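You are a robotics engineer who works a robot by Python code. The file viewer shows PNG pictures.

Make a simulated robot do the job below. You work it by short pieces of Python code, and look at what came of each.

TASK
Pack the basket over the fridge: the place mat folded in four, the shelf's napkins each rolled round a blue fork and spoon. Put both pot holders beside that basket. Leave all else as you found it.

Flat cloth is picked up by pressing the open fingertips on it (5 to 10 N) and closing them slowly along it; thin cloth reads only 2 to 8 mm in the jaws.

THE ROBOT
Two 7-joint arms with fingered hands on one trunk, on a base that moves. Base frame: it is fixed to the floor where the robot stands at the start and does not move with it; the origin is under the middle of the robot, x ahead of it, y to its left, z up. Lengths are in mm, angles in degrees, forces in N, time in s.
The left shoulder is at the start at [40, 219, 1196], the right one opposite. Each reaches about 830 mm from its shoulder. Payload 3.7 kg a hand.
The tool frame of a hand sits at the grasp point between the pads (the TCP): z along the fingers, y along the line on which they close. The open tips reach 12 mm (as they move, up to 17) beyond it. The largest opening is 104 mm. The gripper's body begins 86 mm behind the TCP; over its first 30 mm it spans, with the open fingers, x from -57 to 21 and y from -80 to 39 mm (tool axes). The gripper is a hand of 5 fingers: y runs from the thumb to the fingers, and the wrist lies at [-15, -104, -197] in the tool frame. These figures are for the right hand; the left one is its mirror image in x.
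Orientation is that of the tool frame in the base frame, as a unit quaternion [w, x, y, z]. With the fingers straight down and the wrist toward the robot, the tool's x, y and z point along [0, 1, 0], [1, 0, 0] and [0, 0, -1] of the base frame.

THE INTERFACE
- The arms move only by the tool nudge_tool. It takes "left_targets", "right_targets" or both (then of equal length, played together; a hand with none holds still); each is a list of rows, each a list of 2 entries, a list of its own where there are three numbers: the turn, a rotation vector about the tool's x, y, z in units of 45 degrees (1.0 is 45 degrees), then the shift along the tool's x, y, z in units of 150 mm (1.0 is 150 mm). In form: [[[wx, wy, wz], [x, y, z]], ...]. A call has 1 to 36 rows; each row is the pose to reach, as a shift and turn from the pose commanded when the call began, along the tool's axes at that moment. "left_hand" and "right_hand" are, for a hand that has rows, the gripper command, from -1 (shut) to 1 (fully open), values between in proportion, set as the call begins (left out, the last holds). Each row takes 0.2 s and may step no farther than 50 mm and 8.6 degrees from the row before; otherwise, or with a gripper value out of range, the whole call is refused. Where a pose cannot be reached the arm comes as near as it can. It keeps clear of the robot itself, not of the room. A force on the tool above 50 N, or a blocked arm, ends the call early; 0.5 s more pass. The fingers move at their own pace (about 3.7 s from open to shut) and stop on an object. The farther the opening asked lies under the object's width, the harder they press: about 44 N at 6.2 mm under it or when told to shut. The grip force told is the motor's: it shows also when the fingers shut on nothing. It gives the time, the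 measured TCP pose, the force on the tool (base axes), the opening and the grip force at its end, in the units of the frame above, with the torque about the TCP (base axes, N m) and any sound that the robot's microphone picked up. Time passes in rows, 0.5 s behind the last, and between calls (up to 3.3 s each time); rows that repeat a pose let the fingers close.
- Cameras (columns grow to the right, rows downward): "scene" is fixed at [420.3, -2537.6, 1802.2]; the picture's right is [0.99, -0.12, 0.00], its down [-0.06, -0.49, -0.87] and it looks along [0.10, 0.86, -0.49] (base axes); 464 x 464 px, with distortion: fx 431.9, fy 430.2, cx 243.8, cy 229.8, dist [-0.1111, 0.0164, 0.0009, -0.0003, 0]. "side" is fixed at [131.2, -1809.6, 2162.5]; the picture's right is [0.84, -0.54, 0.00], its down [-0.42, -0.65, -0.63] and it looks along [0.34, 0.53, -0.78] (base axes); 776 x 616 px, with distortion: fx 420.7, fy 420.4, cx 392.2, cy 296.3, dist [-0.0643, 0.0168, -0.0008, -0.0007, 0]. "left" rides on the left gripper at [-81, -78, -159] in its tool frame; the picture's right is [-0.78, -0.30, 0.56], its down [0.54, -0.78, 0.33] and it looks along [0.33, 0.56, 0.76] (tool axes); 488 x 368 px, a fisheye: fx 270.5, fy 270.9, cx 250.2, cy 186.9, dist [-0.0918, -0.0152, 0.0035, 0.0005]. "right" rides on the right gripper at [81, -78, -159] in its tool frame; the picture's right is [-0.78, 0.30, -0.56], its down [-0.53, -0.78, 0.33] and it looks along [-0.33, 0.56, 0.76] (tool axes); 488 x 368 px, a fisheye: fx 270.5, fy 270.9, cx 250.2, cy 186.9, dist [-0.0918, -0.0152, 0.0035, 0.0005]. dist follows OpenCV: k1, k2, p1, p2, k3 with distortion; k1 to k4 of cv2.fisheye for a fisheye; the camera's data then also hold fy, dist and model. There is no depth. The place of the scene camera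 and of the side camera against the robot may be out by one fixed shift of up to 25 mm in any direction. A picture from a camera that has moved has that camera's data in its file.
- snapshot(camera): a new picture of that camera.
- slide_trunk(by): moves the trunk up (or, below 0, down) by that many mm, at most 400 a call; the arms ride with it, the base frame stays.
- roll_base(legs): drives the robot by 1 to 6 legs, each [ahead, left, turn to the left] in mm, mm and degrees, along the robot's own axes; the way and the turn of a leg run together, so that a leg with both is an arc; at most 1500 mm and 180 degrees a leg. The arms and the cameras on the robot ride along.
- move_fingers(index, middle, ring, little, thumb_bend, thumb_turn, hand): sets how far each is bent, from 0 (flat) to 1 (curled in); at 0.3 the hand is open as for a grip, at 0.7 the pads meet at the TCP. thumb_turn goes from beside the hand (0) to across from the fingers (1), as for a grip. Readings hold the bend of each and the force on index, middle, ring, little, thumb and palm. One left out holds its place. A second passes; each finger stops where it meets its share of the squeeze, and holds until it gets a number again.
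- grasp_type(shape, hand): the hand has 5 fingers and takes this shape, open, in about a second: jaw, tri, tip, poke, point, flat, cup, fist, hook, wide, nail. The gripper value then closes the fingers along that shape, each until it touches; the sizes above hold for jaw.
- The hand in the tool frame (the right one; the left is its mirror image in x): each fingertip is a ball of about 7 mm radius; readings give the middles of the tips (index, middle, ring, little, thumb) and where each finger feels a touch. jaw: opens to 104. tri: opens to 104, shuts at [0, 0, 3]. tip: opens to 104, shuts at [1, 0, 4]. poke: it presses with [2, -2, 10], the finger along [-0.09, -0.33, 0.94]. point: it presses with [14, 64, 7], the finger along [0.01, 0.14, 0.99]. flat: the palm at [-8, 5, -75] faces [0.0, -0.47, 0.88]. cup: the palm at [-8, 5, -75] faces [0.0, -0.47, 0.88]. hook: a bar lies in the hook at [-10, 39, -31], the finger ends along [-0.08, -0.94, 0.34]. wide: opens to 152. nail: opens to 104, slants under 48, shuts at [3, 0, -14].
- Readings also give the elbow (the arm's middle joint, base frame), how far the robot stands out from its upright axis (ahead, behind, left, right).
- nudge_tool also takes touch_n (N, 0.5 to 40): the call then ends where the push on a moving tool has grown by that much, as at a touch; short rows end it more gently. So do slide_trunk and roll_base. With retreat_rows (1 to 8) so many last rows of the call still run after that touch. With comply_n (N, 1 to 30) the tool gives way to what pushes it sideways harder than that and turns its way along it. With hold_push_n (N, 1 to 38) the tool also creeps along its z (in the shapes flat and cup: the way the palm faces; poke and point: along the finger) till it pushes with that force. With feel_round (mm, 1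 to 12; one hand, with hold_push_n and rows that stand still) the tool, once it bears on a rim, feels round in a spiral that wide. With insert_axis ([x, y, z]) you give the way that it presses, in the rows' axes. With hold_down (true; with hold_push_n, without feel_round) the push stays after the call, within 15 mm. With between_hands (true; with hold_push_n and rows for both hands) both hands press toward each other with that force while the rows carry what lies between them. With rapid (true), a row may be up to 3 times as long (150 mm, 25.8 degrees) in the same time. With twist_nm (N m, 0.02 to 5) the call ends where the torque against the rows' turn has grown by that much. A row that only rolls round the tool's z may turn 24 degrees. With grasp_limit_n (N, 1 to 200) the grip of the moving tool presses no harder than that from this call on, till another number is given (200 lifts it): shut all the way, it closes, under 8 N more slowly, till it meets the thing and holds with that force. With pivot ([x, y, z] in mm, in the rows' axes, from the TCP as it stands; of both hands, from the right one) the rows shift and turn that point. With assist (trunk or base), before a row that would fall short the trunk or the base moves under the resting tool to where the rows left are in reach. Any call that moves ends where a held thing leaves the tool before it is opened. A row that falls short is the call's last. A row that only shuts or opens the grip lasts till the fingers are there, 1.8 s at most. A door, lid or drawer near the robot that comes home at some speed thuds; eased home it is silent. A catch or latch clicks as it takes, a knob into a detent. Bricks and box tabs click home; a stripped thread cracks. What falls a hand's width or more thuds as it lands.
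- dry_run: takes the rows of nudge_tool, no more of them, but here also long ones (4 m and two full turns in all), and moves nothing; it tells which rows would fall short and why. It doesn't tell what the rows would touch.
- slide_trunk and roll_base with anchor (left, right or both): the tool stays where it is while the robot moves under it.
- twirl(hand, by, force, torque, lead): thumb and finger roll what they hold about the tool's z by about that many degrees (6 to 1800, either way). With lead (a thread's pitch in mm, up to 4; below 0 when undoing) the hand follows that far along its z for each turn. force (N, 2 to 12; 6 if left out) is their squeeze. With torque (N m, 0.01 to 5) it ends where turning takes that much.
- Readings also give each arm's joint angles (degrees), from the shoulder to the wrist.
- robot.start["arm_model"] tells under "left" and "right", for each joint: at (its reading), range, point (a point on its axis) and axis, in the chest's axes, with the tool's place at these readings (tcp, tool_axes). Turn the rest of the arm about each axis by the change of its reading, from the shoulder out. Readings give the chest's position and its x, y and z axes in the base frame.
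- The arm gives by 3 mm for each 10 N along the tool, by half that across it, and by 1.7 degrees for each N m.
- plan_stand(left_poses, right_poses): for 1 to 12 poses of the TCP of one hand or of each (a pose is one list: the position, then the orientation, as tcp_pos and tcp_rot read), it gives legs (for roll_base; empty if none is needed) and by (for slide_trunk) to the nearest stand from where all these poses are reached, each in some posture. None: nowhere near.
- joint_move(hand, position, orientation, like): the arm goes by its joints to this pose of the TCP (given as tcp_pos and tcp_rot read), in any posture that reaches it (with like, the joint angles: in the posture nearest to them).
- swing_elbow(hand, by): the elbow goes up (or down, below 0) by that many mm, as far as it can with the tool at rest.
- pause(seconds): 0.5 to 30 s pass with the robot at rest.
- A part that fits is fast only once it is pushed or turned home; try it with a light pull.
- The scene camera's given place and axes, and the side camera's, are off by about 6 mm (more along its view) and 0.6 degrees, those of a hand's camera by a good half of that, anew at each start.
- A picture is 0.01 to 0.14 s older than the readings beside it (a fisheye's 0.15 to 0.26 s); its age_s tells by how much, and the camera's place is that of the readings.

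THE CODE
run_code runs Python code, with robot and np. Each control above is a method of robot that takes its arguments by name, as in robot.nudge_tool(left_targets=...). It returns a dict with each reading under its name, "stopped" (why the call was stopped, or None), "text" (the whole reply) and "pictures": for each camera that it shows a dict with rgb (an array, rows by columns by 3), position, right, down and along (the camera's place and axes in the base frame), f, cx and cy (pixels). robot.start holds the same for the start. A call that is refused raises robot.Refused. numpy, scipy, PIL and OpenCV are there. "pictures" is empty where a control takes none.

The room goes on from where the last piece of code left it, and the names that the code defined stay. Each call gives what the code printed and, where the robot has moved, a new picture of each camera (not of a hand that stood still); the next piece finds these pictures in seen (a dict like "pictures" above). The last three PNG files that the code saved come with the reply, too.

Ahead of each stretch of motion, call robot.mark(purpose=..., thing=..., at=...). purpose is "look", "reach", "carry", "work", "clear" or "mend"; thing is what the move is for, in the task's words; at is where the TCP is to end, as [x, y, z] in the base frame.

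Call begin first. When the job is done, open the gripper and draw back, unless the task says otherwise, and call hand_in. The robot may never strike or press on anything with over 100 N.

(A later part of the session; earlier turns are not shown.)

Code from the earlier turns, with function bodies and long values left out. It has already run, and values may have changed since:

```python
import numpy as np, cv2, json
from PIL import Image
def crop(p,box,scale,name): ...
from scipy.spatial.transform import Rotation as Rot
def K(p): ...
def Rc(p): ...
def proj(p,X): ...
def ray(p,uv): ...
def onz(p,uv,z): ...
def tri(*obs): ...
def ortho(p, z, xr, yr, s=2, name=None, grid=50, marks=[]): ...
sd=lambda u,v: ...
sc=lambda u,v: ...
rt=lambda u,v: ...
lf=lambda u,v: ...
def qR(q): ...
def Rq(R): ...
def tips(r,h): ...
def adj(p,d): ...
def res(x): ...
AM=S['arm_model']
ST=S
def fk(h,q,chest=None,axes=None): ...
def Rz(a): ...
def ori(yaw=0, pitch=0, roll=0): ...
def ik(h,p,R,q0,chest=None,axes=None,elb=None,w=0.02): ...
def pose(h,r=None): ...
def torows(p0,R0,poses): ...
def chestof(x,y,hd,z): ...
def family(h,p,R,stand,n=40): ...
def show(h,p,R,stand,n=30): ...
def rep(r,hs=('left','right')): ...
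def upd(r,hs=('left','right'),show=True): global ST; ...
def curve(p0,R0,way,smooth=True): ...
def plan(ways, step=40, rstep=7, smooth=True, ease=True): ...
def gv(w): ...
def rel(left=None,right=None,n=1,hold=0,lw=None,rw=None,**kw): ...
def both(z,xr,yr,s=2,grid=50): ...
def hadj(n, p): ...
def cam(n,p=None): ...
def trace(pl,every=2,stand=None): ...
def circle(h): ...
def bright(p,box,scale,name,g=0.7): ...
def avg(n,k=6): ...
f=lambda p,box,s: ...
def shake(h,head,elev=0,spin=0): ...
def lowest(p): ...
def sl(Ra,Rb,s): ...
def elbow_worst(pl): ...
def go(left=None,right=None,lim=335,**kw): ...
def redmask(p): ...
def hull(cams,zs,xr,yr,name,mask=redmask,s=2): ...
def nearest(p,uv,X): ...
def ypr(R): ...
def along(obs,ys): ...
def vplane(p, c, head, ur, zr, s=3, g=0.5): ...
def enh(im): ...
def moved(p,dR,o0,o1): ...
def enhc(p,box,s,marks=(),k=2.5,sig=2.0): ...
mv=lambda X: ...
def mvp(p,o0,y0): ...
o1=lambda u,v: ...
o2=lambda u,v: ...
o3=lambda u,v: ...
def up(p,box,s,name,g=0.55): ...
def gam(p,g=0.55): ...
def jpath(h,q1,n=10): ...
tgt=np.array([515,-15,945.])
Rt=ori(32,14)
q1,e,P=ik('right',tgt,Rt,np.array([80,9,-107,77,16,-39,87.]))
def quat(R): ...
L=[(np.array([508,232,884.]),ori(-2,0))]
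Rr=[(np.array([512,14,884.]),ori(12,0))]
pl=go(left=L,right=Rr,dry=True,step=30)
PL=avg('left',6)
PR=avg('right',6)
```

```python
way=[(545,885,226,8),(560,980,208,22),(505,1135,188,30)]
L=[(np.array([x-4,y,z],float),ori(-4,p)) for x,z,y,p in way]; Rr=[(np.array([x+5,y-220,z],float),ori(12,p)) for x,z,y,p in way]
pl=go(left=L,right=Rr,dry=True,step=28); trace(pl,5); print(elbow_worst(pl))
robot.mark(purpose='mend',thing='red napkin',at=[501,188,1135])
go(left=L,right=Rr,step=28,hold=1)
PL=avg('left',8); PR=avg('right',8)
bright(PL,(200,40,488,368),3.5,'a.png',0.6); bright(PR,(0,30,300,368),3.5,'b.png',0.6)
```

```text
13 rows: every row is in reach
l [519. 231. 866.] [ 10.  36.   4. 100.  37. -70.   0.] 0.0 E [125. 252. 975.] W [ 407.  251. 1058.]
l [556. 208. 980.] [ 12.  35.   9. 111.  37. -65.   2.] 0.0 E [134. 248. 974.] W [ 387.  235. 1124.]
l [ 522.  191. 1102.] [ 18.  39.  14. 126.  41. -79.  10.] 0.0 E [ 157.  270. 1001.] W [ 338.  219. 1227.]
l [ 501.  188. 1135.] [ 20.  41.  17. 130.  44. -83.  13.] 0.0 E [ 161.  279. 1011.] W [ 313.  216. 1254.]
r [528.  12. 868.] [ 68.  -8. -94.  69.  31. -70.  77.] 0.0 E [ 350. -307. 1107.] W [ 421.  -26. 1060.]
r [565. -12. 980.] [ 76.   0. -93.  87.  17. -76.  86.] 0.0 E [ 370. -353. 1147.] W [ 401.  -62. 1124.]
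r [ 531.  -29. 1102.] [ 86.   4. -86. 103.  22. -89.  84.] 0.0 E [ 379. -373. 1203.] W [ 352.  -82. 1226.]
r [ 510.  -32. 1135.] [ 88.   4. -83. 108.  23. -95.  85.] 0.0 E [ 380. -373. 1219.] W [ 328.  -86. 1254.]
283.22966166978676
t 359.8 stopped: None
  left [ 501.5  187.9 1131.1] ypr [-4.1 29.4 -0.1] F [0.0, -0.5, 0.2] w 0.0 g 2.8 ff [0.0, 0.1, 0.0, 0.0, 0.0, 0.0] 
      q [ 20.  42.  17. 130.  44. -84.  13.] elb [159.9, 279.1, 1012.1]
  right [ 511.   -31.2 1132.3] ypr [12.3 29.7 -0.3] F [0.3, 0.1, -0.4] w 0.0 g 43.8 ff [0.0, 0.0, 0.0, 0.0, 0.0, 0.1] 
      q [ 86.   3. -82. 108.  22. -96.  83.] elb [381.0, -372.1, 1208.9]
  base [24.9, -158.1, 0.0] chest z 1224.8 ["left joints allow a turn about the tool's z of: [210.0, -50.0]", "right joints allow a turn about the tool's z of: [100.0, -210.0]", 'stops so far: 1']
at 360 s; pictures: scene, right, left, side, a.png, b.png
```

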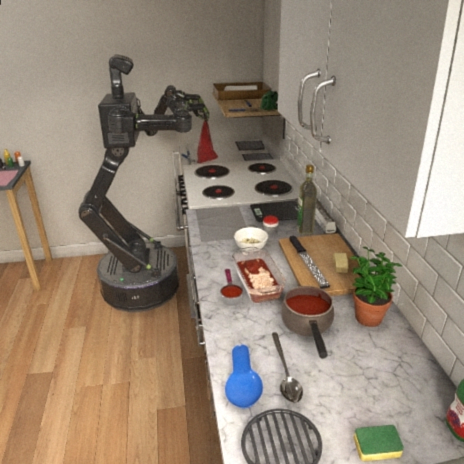

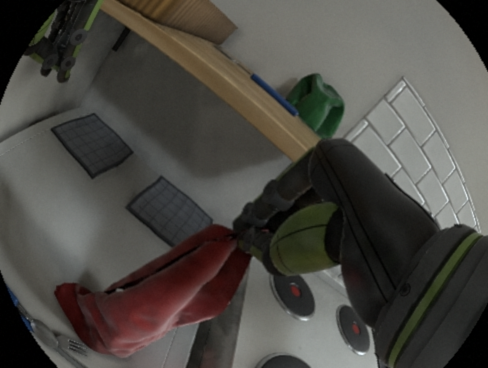

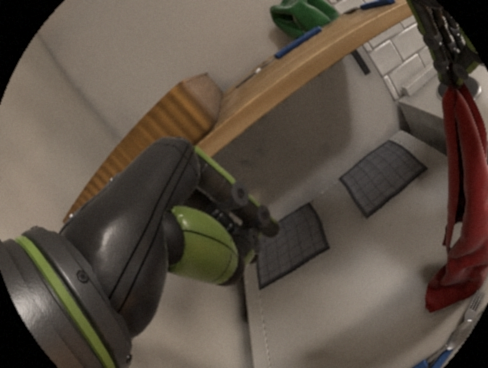

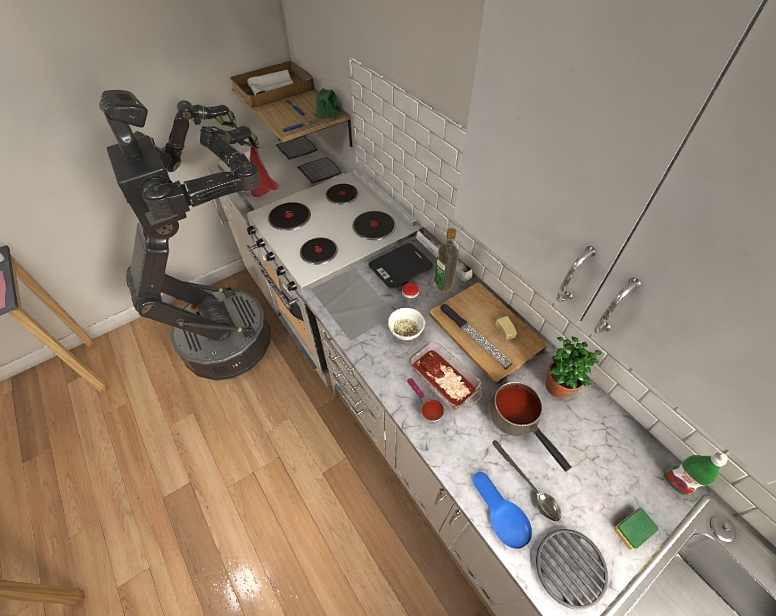

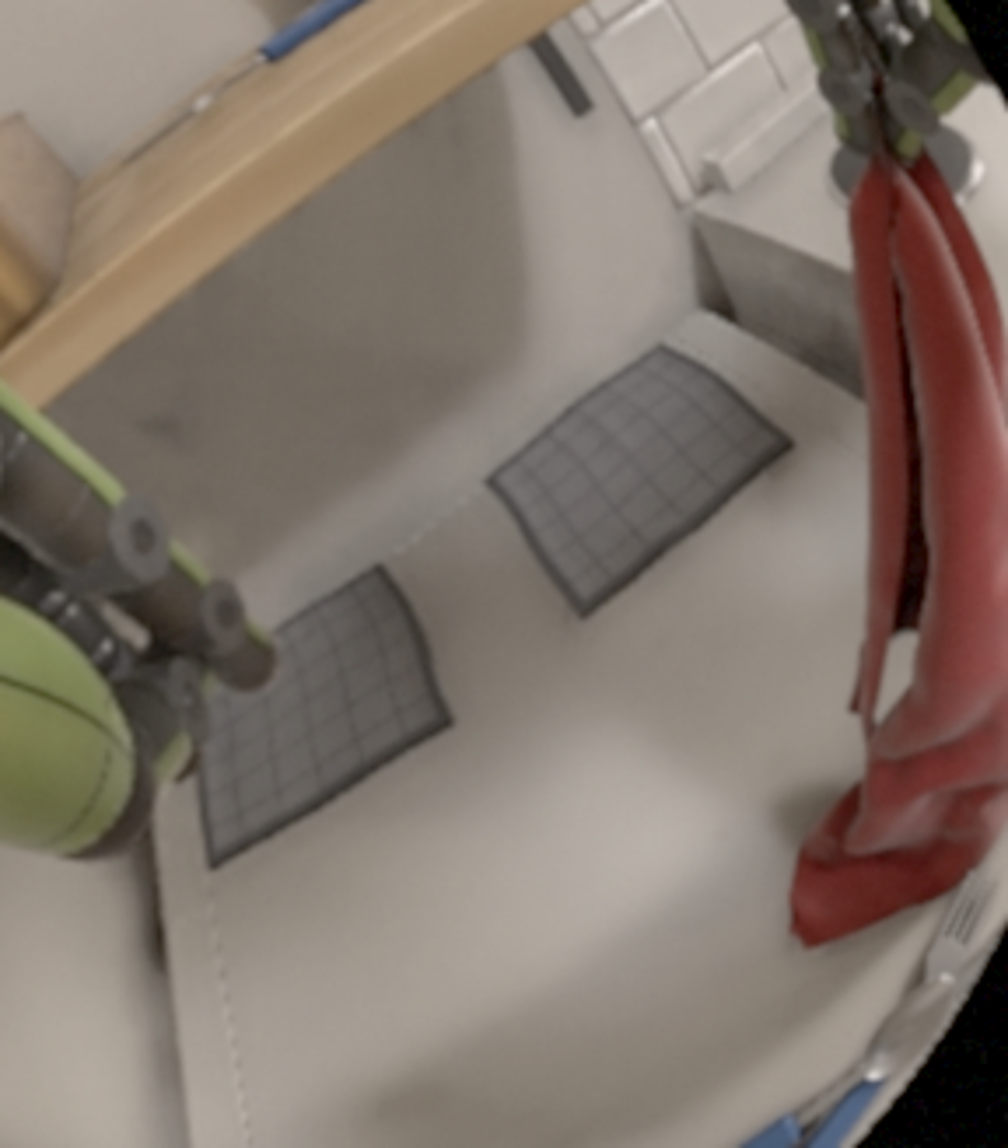

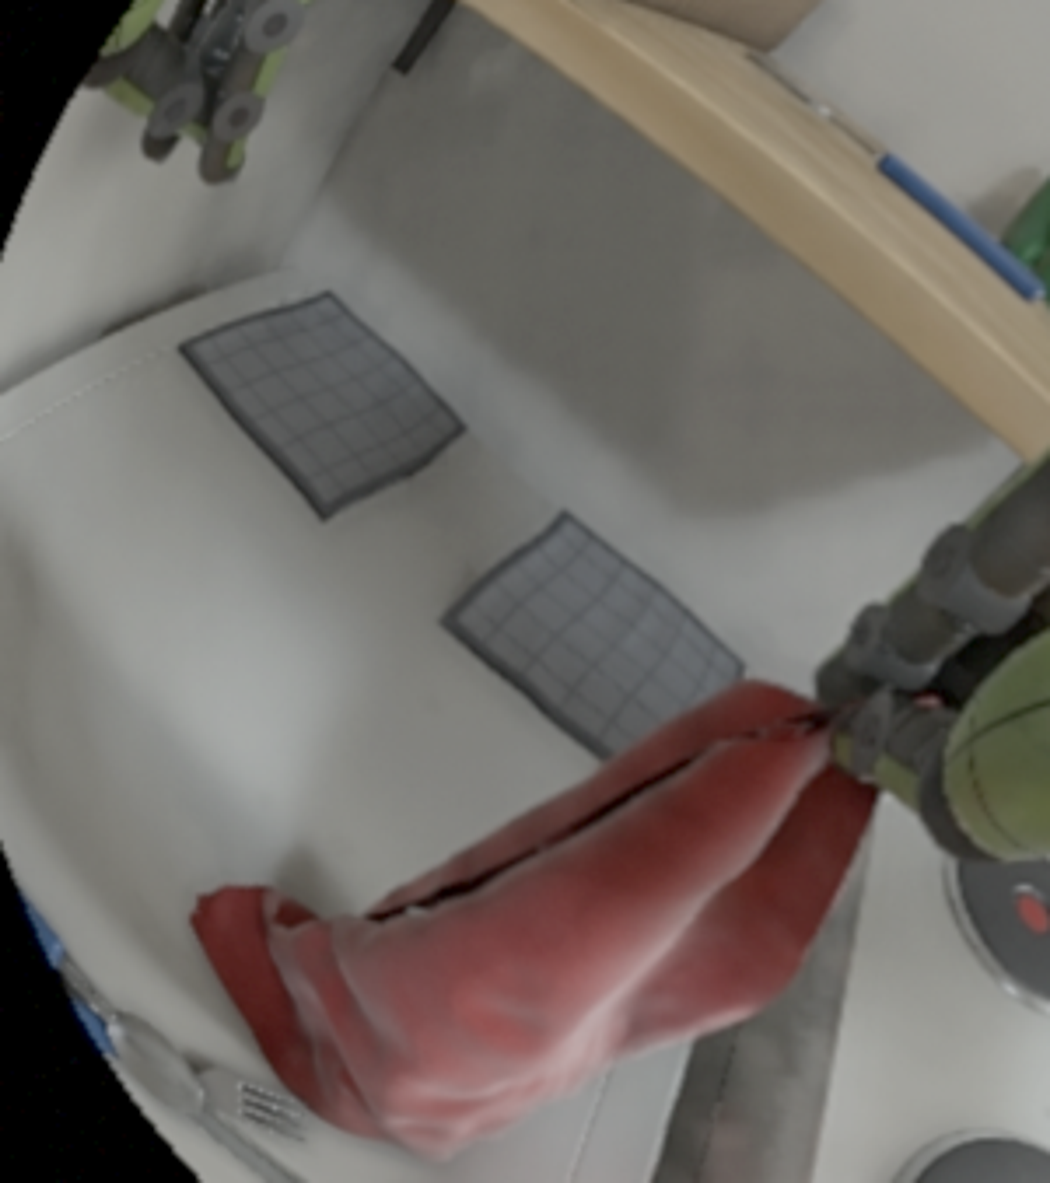

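```python
PLa=avg('left',20); PRa=avg('right',12); up(PLa,(405,60,488,330),5,'a.png')
PC=avg('scene',24); u=proj(PC,np.array([[510,-20,990.]]))[0]; bC=(int(u[0]-22),int(u[1]-32),int(u[0]+22),int(u[1]+30)); Image.fromarray(enhc(PC,bC,16)).save('b.png')
PS=avg('side',24); u=proj(PS,np.array([[510,-20,990.]]))[0]; bS=(int(u[0]-28),int(u[1]-35),int(u[0]+28),int(u[1]+35)); Image.fromarray(enhc(PS,bS,13)).save('c.png')
fl=f(PLa,(200,40),3.5); O=pose('right')[0]; print(PLa['position'])
p,uv=fl(855,710); r=ray(p,uv)[0]
for z in(960,940,920,900,880,860):
    X=p['position']+r*(z-p['position'][2])/r[2]; print(X.round(),round(np.linalg.norm(X-O)),((proj(PC,X[None])[0]-bC[:2]+.5)*16).round(),((proj(PS,X[None])[0]-bS[:2]+.5)*13).round(),((proj(PRa,X[None])[0]-[0,30]+.5)*3.5).round())
```

```text
[ 349.5  117.2 1229.4]
[511.  41. 960.] 187 [364. 560.] [343. 463.] [360. 866.]
[523.  36. 940.] 204 [398. 612.] [391. 505.] [376. 880.]
[534.  30. 920.] 222 [431. 665.] [437. 546.] [390. 891.]
[546.  24. 900.] 241 [465. 717.] [484. 587.] [402. 902.]
[558.  19. 880.] 262 [498. 769.] [529. 628.] [413. 911.]
[570.  13. 860.] 282 [531. 822.] [574. 668.] [423. 919.]
at 361 s; pictures: a.png, b.png, c.png
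```

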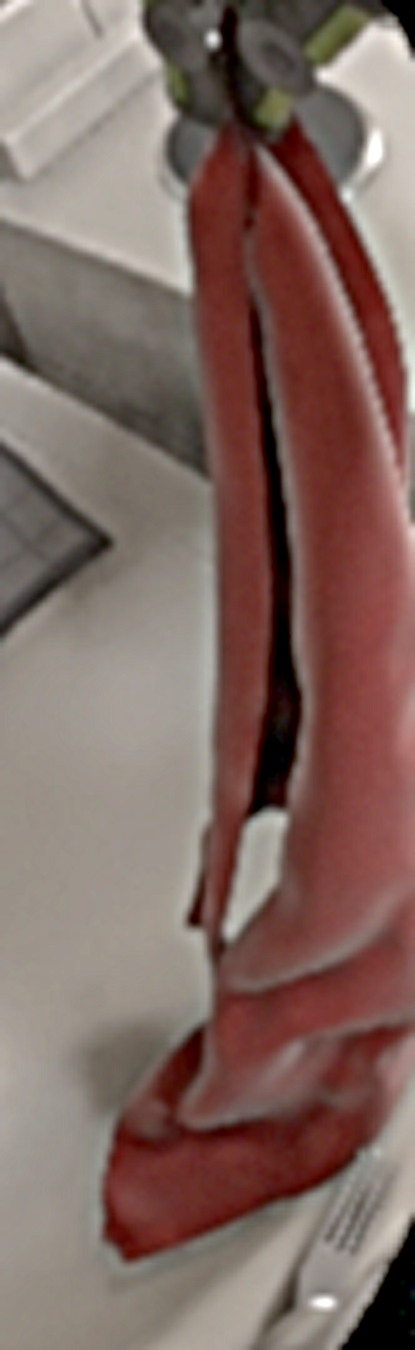

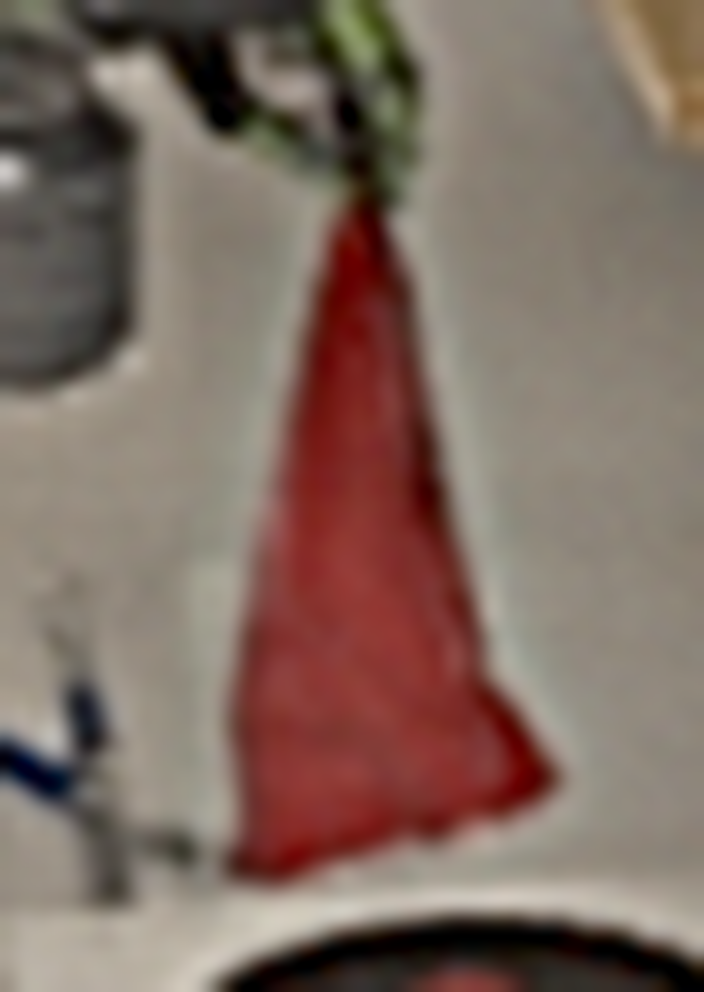

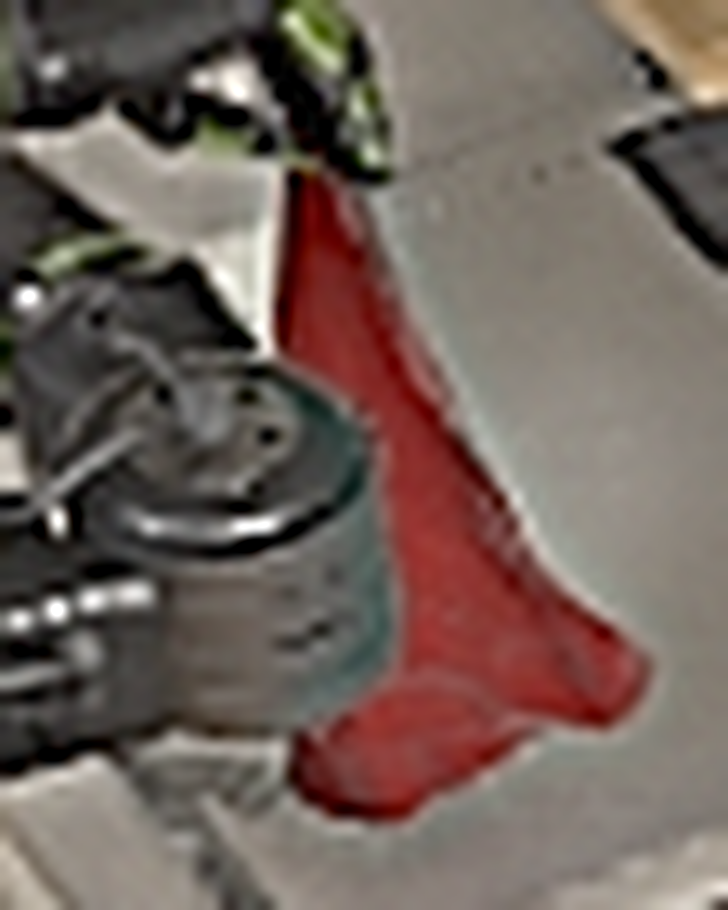

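```python
P={n:avg(n,4) for n in ('scene','side','left','right')}
from PIL import Image
def sv(p,name,s=2,g=0.6):
    im=np.clip(255*(np.asarray(p['rgb'],float)/255)**g,0,255).astype(np.uint8)
    Image.fromarray(im).resize((int(im.shape[1]*s),int(im.shape[0]*s)),Image.LANCZOS).save(name)
sv(P['left'],'l.png'); sv(P['right'],'r.png'); sv(P['side'],'s.png',1.5)
```

```text
at 361 s; pictures: l.png, r.png, s.png
```

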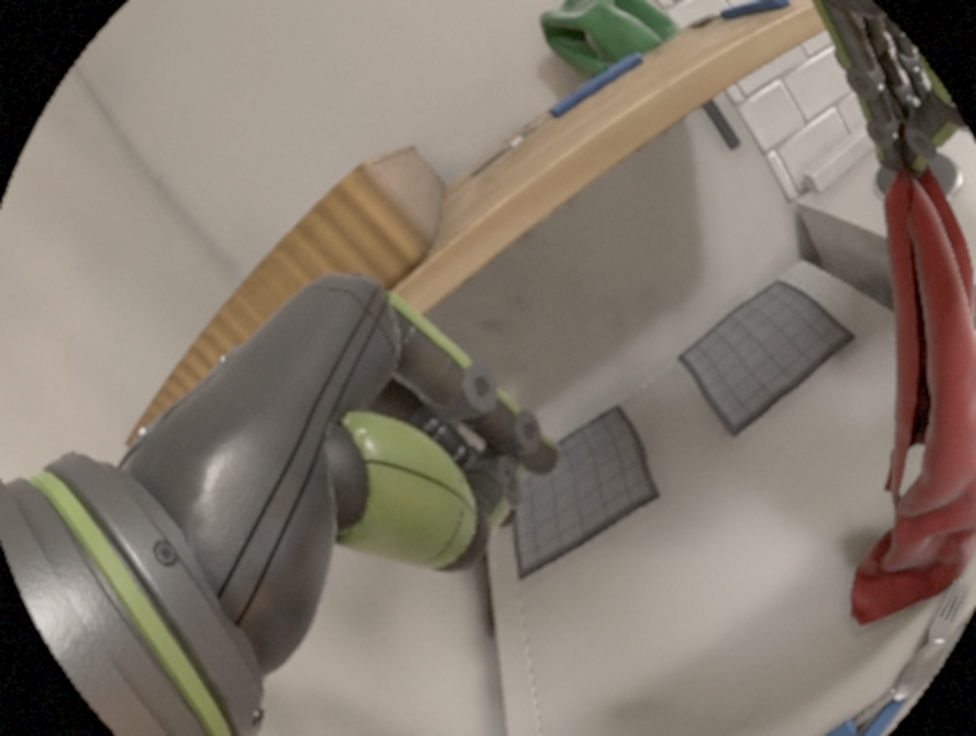

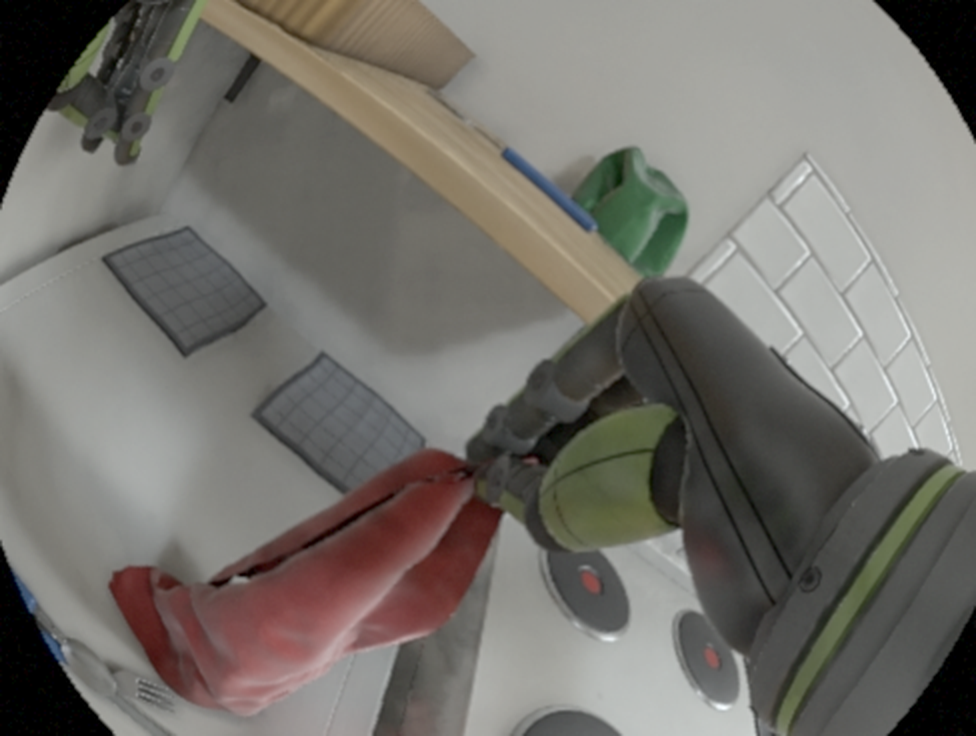

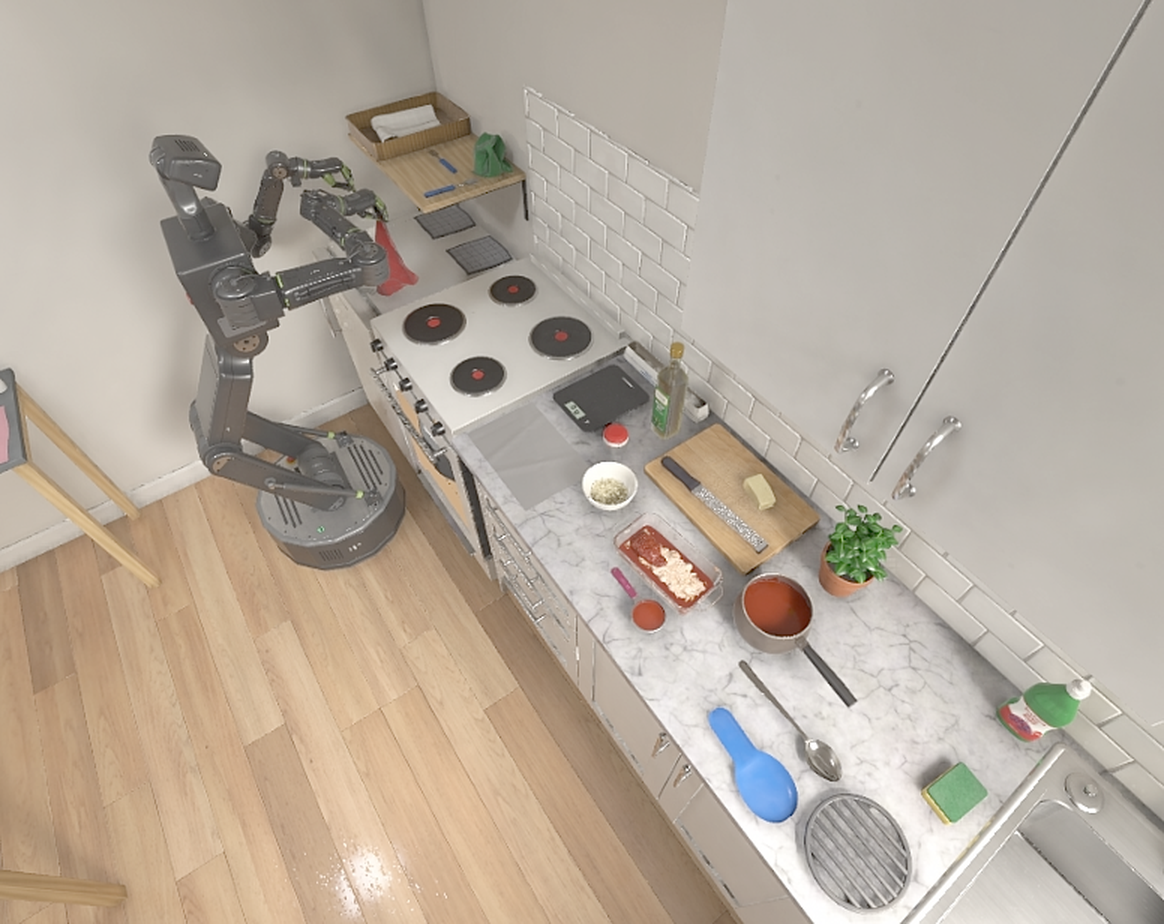

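```python
P={n:avg(n,8) for n in ('scene','side','left','right')}
a=enhc(P['left'],(400,60,488,330),4); b=enhc(P['right'],(40,200,280,368),4)
Image.fromarray(a).save('l.png'); Image.fromarray(b).save('r.png')
def crop_at(p,X,w,h,s):
    u=proj(p,np.array([X],float))[0]; box=(int(u[0]-w),int(u[1]-h),int(u[0]+w),int(u[1]+h)); return box
bs=crop_at(P['side'],(520,0,980),45,50,0); bc=crop_at(P['scene'],(520,0,980),40,45,0)
print(bs,bc)
c=enhc(P['side'],bs,8); d=enhc(P['scene'],bc,9)
H=max(c.shape[0],d.shape[0]); 
pad=lambda im,H: np.pad(im,((0,H-im.shape[0]),(0,4),(0,0)))
Image.fromarray(np.hstack([pad(c,H),pad(d,H)])).save('s.png')
```

```text
(213, 119, 303, 219) (167, 96, 247, 186)
at 361 s; pictures: l.png, r.png, s.png
```

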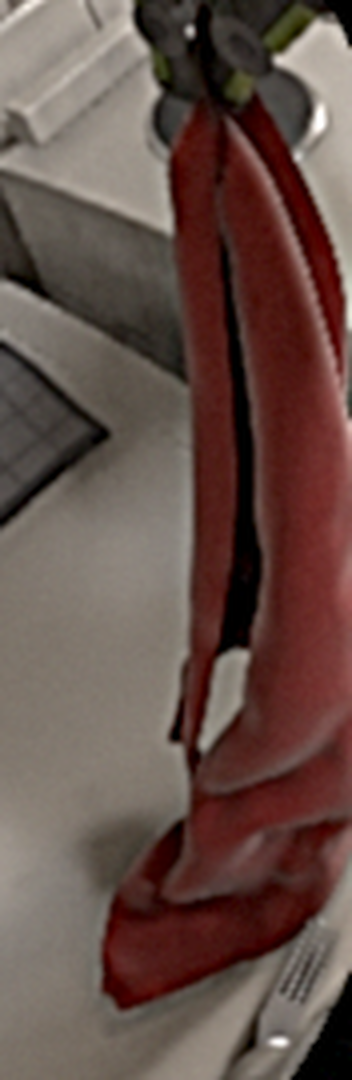

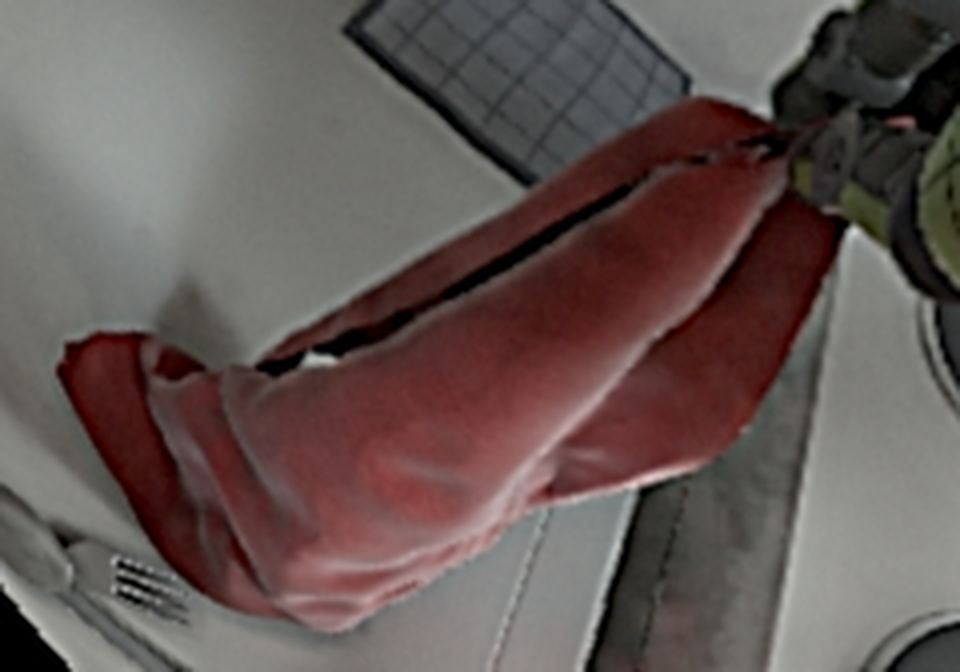

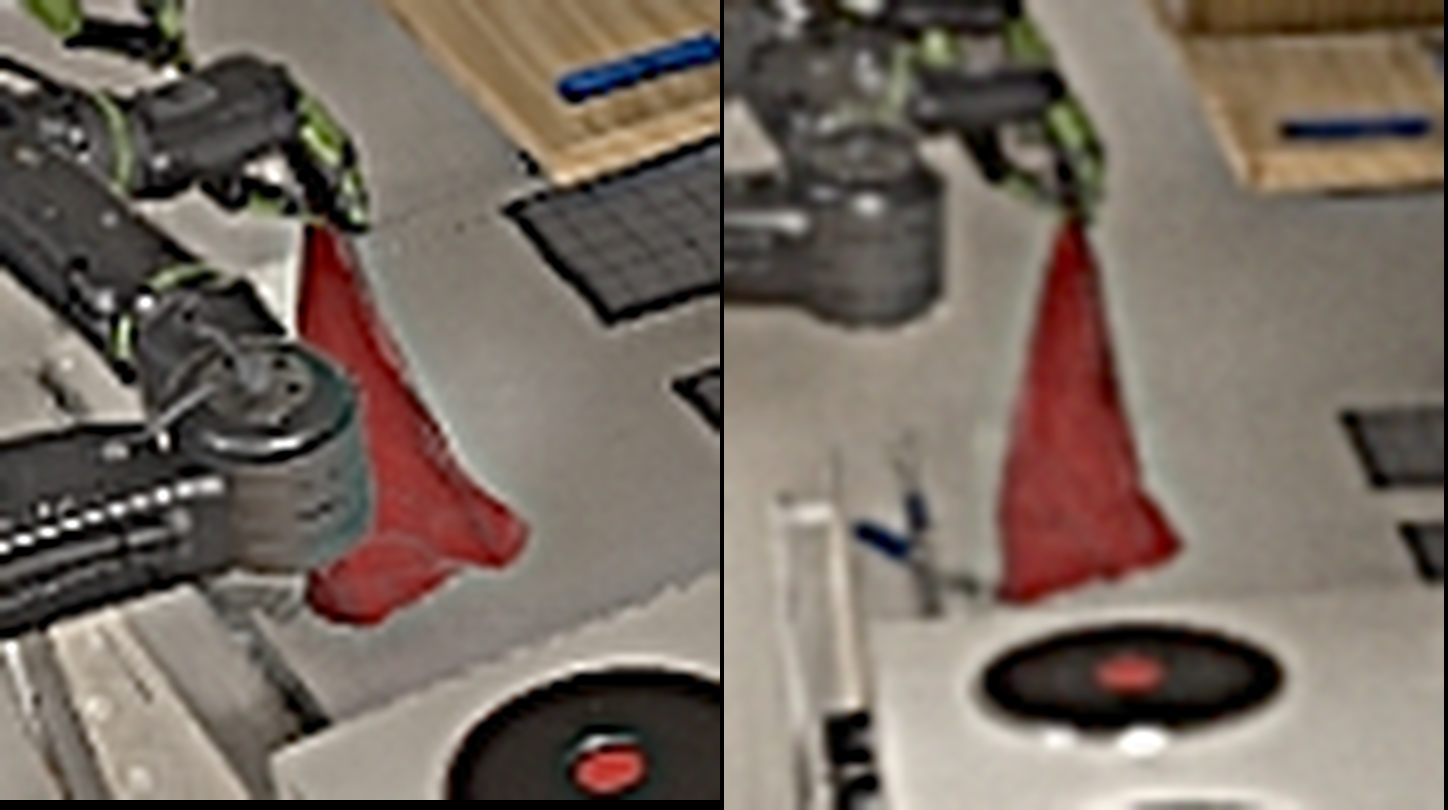

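```python
S=lambda u,v:(P['side'],(213+u/8-.5,119+v/8-.5)); C=lambda u,v:(P['scene'],(167+(u-724)/9-.5,96+v/9-.5))
L=lambda u,v:(P['left'],(400+u/4-.5,60+v/4-.5)); Rr=lambda u,v:(P['right'],(40+u/4-.5,200+v/4-.5))
print('tip side+scene',tri(S(527,535),C(1181,545)))
for l in [(172,742),(193,790),(120,1005),(103,950),(183,820)]:
    print(l,tri(S(527,535),C(1181,545),L(*l)), onz(*L(*l),852).round())
print('low corner',tri(L(120,1005),Rr(60,368)), onz(*Rr(60,368),852).round())
print('hole',tri(L(222,690),Rr(318,360)))
print('near fold top',tri(L(197,785),Rr(222,378)))
print('second fold',tri(L(163,890),Rr(148,375)))
print(onz(*S(527,535),855).round(),onz(*C(1181,545),855).round())
print('bulge', tri(S(365,622),C(1010,603),Rr(335,630)), tri(C(1000,560),Rr(335,630)))
for n in P: print(n,np.round(P[n]['position']))
```

```text
tip side+scene (array([575. , -76.4, 910. ]), [0.1, 0.1])
(172, 742) (array([583.1,  12.4, 860.7]), [17.7, 16.5, 13.5]) [573.  16. 852.]
(193, 790) (array([576.4,  15. , 855.9]), [22.8, 20.5, 28.8]) [546.  20. 852.]
(120, 1005) (array([567.1,  76.7, 820.4]), [47.6, 37.3, 66.3]) [486.  88. 852.]
(103, 950) (array([576.4,  74.5, 823.1]), [39.0, 32.0, 47.4]) [513.  85. 852.]
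(183, 820) (array([575.6,  23.9, 850.6]), [25.8, 22.8, 33.3]) [538.  31. 852.]
low corner (array([476.2,  90. , 874.9]), [1.1, 1.1]) [483.  94. 852.]
hole (array([517.7,  17.4, 949.6]), [0.9, 0.9])
near fold top (array([501.7,  38.5, 931.3]), [3.2, 3.2])
second fold (array([494.4,  60.8, 899.1]), [1.7, 1.7])
[595.   0. 855.] [585.  77. 855.]
bulge (array([467.1, -40. , 862.5]), [5.6, 7.2, 1.7]) (array([457.2, -35. , 890.9]), [2.3, 2.3])
scene [  416. -2541.  1794.]
side [  121. -1810.  2157.]
left [ 350.  117. 1229.]
right [ 351.   18. 1230.]
at 361 s; pictures: none, as the robot has not moved
```

```python
for r in [(750,420),(705,463),(730,440)]:
    print(r,tri(S(527,535),C(1181,545),Rr(*r)))
X=np.array([[575,-76,910.]])
print((proj(P['left'],X)[0]-[400,60])*4,(proj(P['right'],X)[0]-[40,200])*4)
for r in [(258,365),(290,335),(205,372),(160,345)]:
    for l in [(172,742),(193,790),(185,660)]:
        print(r,l,tri(L(*l),Rr(*r)))
```

```text
(750, 420) (array([ 578.5, -120.8,  943.2]), [14.9, 17.7, 28.3])
(705, 463) (array([ 574.4, -114.9,  934.5]), [9.1, 10.4, 13.7])
(730, 440) (array([ 576.7, -118.3,  939.3]), [12.2, 14.3, 21.6])
[295.3 509.2] [563.3 455. ]
(258, 365) (172, 742) (array([526.2,  33.3, 918.5]), [6.6, 6.6])
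(258, 365) (193, 790) (array([522.6,  33. , 904.4]), [3.3, 3.3])
(258, 365) (185, 660) (array([495. ,  33.1, 989.4]), [13.3, 13.3])
(290, 335) (172, 742) (array([542.7,  30. , 906.9]), [1.8, 1.8])
(290, 335) (193, 790) (array([526.1,  32.2, 915.6]), [11.9, 11.9])
(290, 335) (185, 660) (array([513.7,  28.9, 972. ]), [6.9, 6.9])
(205, 372) (172, 742) (array([492.1,  44.3, 965.3]), [12.4, 12.4])
(205, 372) (193, 790) (array([495.1,  43.1, 941.2]), [4.1, 4.1])
(205, 372) (185, 660) (array([ 468.9,   42.5, 1022.7]), [17.1, 17.1])
(160, 345) (172, 742) (array([ 471.5,   53.7, 1000.3]), [12.2, 12.2])
(160, 345) (193, 790) (array([473. ,  53.3, 981.3]), [5.1, 5.1])
(160, 345) (185, 660) (array([ 454.8,   50.4, 1044.7]), [16.5, 16.5])
at 361 s; pictures: none, as the robot has not moved
```

```python
Pc=np.array([541,27,915.])
for ypr_ in [(25,0,-50),(15,5,-50),(20,10,-45),(10,0,-55)]:
    R=ori(*ypr_); p0=Pc-75*R[:,2]
    print(ypr_,'z',R[:,2].round(2),'y',R[:,1].round(2),'cam',(Pc+R@[-81,-78,-159]).round())
    pl=plan({'left':[(p0,R),(Pc+10*R[:,2],R)]}); trace(pl,4); print(elbow_worst(pl))
print(AM['left']['range'])
```

```text
(25, 0, -50) z [ 0.3 -0.7 -0.6] y [0.9 0.4 0. ] cam [ 441.   57. 1079.]
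l [ 502.  187. 1123.] [ 19.  40.  17. 130.  44. -83.  15.] 0.0 E [ 159.  275. 1005.] W [ 317.  219. 1246.]
l [ 505.  150. 1052.] [ 13.  27.  19. 126.  42. -82.  27.] 0.0 E [143. 217. 957.] W [ 334.  216. 1179.]
l [516.  83. 968.] [  6.  11.  17. 120.  38. -75.  37.] 0.0 E [116. 134. 919.] W [ 353.  183. 1085.]
l [544.  20. 909.] [  5.   3.   8. 111.  29. -63.  35.] 0.0 E [113.  84. 912.] W [ 382.  122. 1024.]
279.06272969379125
(15, 5, -50) z [ 0.3 -0.7 -0.6] y [0.9 0.3 0.1] cam [ 436.   65. 1074.]
l [ 502.  186. 1122.] [ 19.  40.  18. 129.  45. -83.  14.] 0.0 E [ 158.  274. 1004.] W [ 318.  220. 1245.]
l [ 508.  143. 1040.] [ 11.  26.  19. 124.  46. -80.  24.] 0.0 E [138. 213. 953.] W [ 340.  223. 1165.]
l [526.  63. 945.] [  6.  11.  15. 114.  44. -69.  28.] 0.0 E [114. 129. 918.] W [ 369.  180. 1054.]
l [544.  20. 909.] [  6.   5.   9. 108.  37. -62.  26.] 0.0 E [116.  97. 913.] W [ 387.  136. 1018.]
278.65153389762855
(20, 10, -45) z [ 0.4 -0.6 -0.7] y [0.9 0.5 0.1] cam [ 428.   33. 1073.]
l [ 502.  183. 1122.] [ 19.  40.  17. 130.  43. -83.  15.] 0.0 E [ 159.  273. 1003.] W [ 316.  215. 1244.]
l [ 504.  128. 1041.] [ 10.  24.  16. 130.  35. -80.  29.] 0.0 E [132. 197. 944.] W [ 327.  187. 1164.]
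l [519.  54. 946.] [  2.   6.  10. 122.  26. -66.  36.] 0.0 E [ 93. 103. 911.] W [ 344.  134. 1059.]
l [545.  21. 908.] [  3.   2.   6. 113.  20. -58.  34.] 0.0 E [100.  77. 909.] W [ 370.  101. 1022.]
277.0967570508309
(10, 0, -55) z [ 0.1 -0.8 -0.6] y [1.  0.2 0. ] cam [ 450.   96. 1073.]
l [ 502.  187. 1122.] [ 19.  40.  18. 129.  45. -83.  14.] 0.0 E [ 159.  276. 1006.] W [ 319.  223. 1246.]
l [ 513.  157. 1047.] [ 14.  30.  20. 118.  54. -81.  19.] 0.0 E [149. 231. 967.] W [ 355.  250. 1175.]
l [529.  93. 965.] [ 12.  18.  18. 105.  60. -76.  22.] 0.0 E [143. 169. 935.] W [ 395.  239. 1068.]
l [542.  19. 909.] [ 10.   9.  11. 101.  52. -67.  19.] 0.0 E [135. 118. 920.] W [ 410.  168. 1010.]
279.9164883943516
[[-66.0, 170.0], [-23.0, 147.0], [-147.0, 147.0], [2.0, 144.0], [-164.0, 164.0], [-115.0, 115.0], [-172.0, 172.0]]
at 361 s; pictures: none, as the robot has not moved
```

```python
R=ori(18,3,-50); p0=Pc-72*R[:,2]
robot.mark(purpose='mend',thing='red napkin',at=[float(v) for v in Pc])
go(left=[(p0,R)],lw=38,hold=1)
P={n:avg(n,6) for n in ('scene','side','left','right')}
print(tips(ST,'left'))
Image.fromarray(enhc(P['left'],(120,40,488,368),3,marks=[Pc,(541,27,960),(575,-76,910)])).save('l.png'); Image.fromarray(enhc(P['right'],(0,130,280,368),4,marks=[Pc])).save('r.png')
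```

```text
t 363.8 stopped: None
  left [521.9  78.  960.4] ypr [ 20.7   2.2 -50.2] F [-0.1, 0.2, 0.0] w 34.4 g 0.1 ff [0.1, 0.0, 0.0, 0.0, 0.1, 0.0] 
      q [  6.  13.  16. 116.  44. -72.  32.] elb [114.9, 138.9, 921.0]
  base [24.9, -158.0, 0.0] chest z 1224.5 ["left joints allow a turn about the tool's z of: [200.0, -60.0]", 'stops so far: 1']
[[547.8  80.4 963.4]
 [544.8  93.2 944.9]
 [539.9 105.7 939. ]
 [536.3 123.  935.9]
 [497.5  66.3 957.4]]
at 364 s; pictures: scene, left, side, l.png, r.png
```

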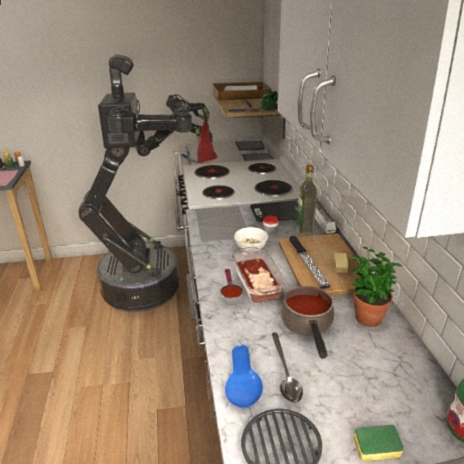

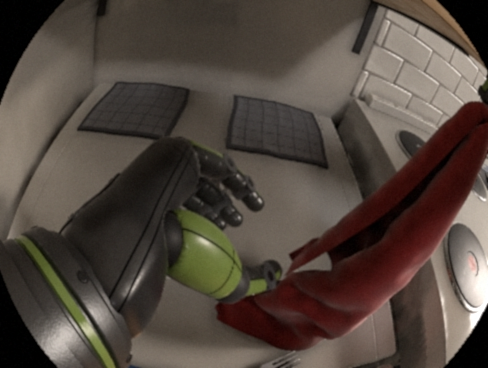

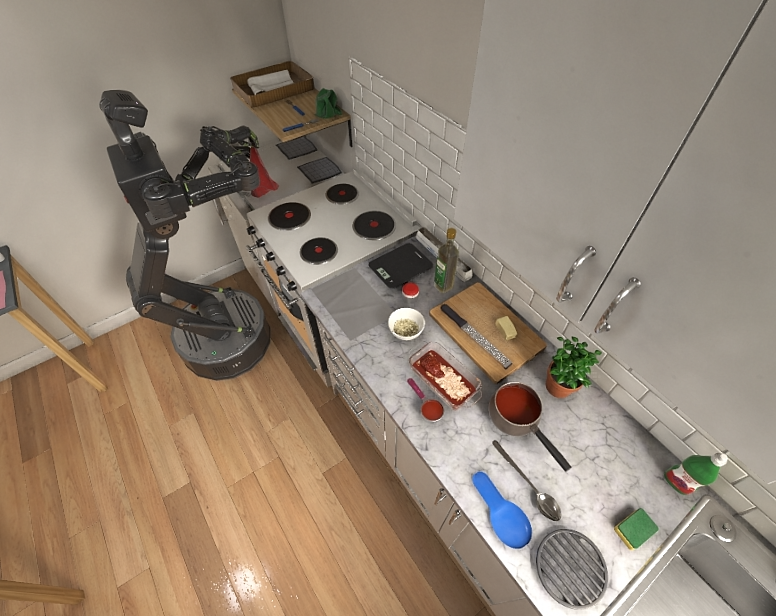

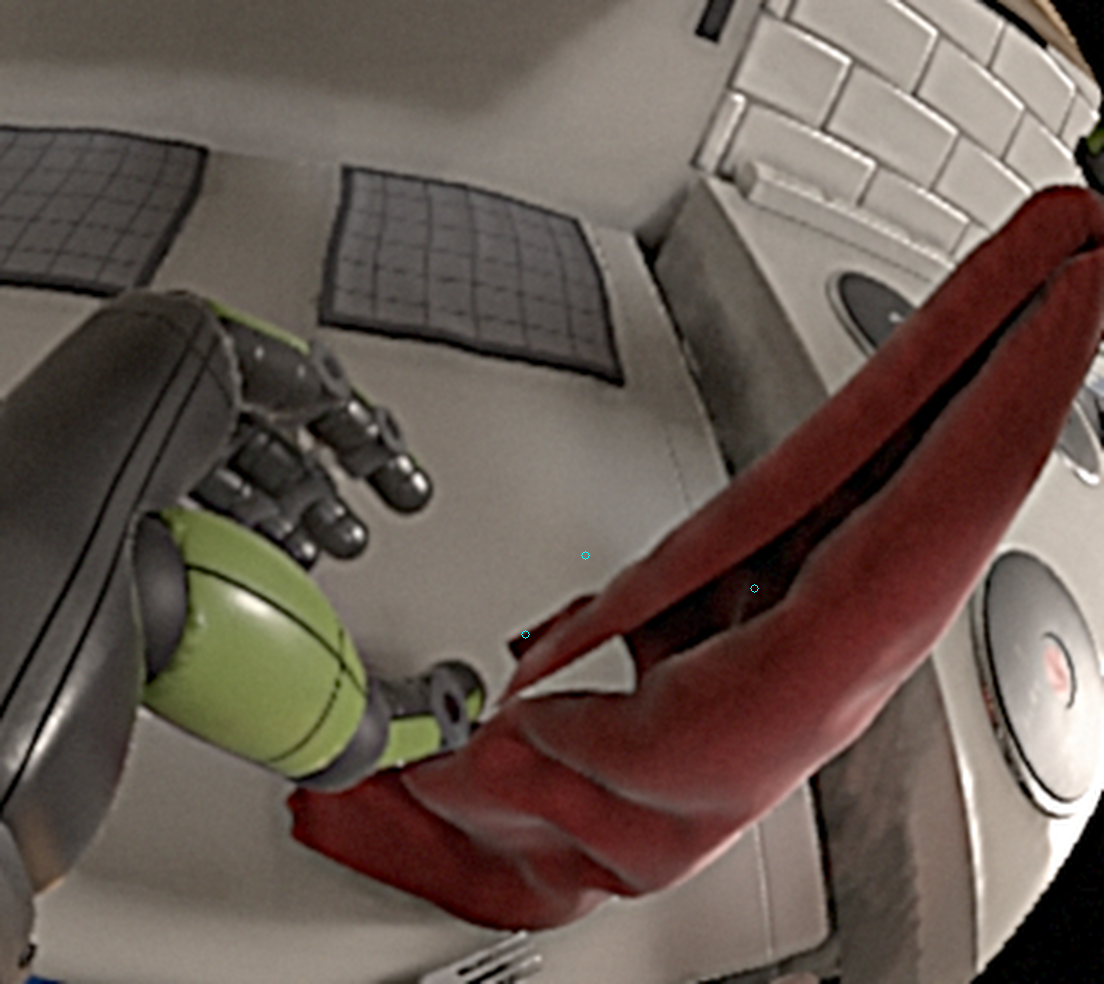

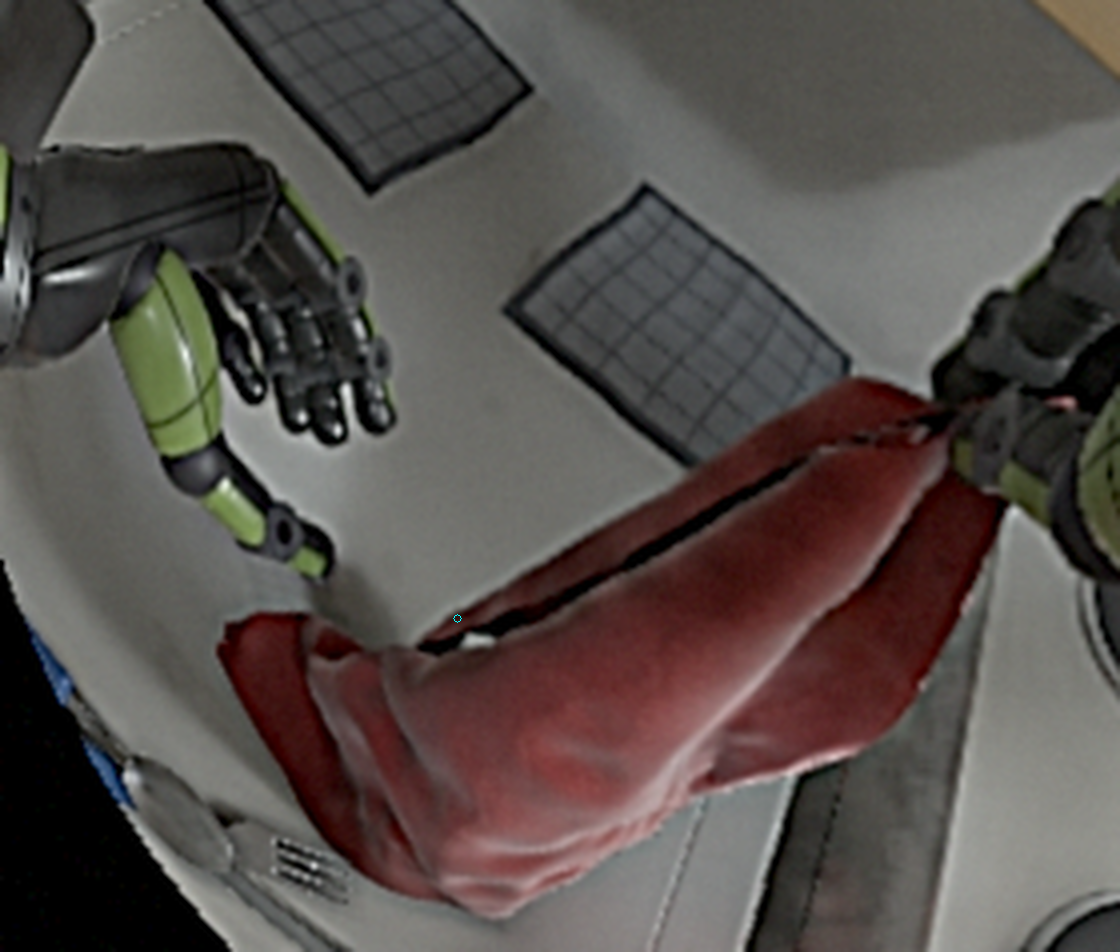

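```python
def triw(rays):
    A=np.zeros((3,3)); b=np.zeros(3); Ls=[]
    for o,d in rays:
        d=d/np.linalg.norm(d); M=np.eye(3)-np.outer(d,d); A+=M; b+=M@o; Ls.append((M,o))
    X=np.linalg.solve(A,b); return X.round(1),[round(float(np.linalg.norm(M@(X-o))),1) for M,o in Ls]
ry=lambda p,uv:(np.array(p['position']),ray(p,uv)[0])
o0=np.array([350,117,1229.]); old=lambda x,y:(o0,np.array([x,y,852.])-o0)
L2=lambda u,v:ry(P['left'],(120+u/3-.5,40+v/3-.5)); R2=lambda u,v:ry(P['right'],(u/4-.5,130+v/4-.5))
print('dark tip',triw([L2(510,645),old(573,16)]))
print('taper',triw([L2(505,695),old(546,20)]), triw([L2(505,695),R2(418,645)]))
print('hole right',triw([L2(622,636),R2(490,635)]),triw([L2(635,690),R2(500,645)]))
print('near fold',triw([L2(515,705),R2(382,655)]))
# side/scene rays for the tip
for nm,X in [('dark',triw([L2(510,645),old(573,16)])[0]),('taper',triw([L2(505,695),old(546,20)])[0])]:
    print(nm,X,(proj(P['side'],X[None])[0]-[213,119]+.5)*8,(proj(P['scene'],X[None])[0]-[167,96]+.5)*9+[724,0])
Image.fromarray(enhc(P['left'],(265,205,375,300),9,k=2)).save('l.png')
c=enhc(P['side'],bs,8); d=enhc(P['scene'],bc,9)
Image.fromarray(np.hstack([pad(c,H),pad(d,H)])).save('s.png')
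```

```text
dark tip (array([535.3,  33.2, 916.4]), [0.3, 0.3])
taper (array([517. ,  34.9, 913.1]), [2.5, 2.5]) (array([522.1,  32.6, 910.5]), [0.9, 0.9])
hole right (array([520.4,  15.3, 954.3]), [0.0, 0.0]) (array([509.7,  12.4, 958.2]), [6.8, 6.8])
near fold (array([503.8,  38.7, 930.8]), [4.1, 4.1])
dark [535.3  33.2 916.4] [397.9 458.2] [1111.7  485.4]
taper [517.   34.9 913.1] [370.5 470.7] [1085.2  490.3]
at 364 s; pictures: l.png, s.png
```

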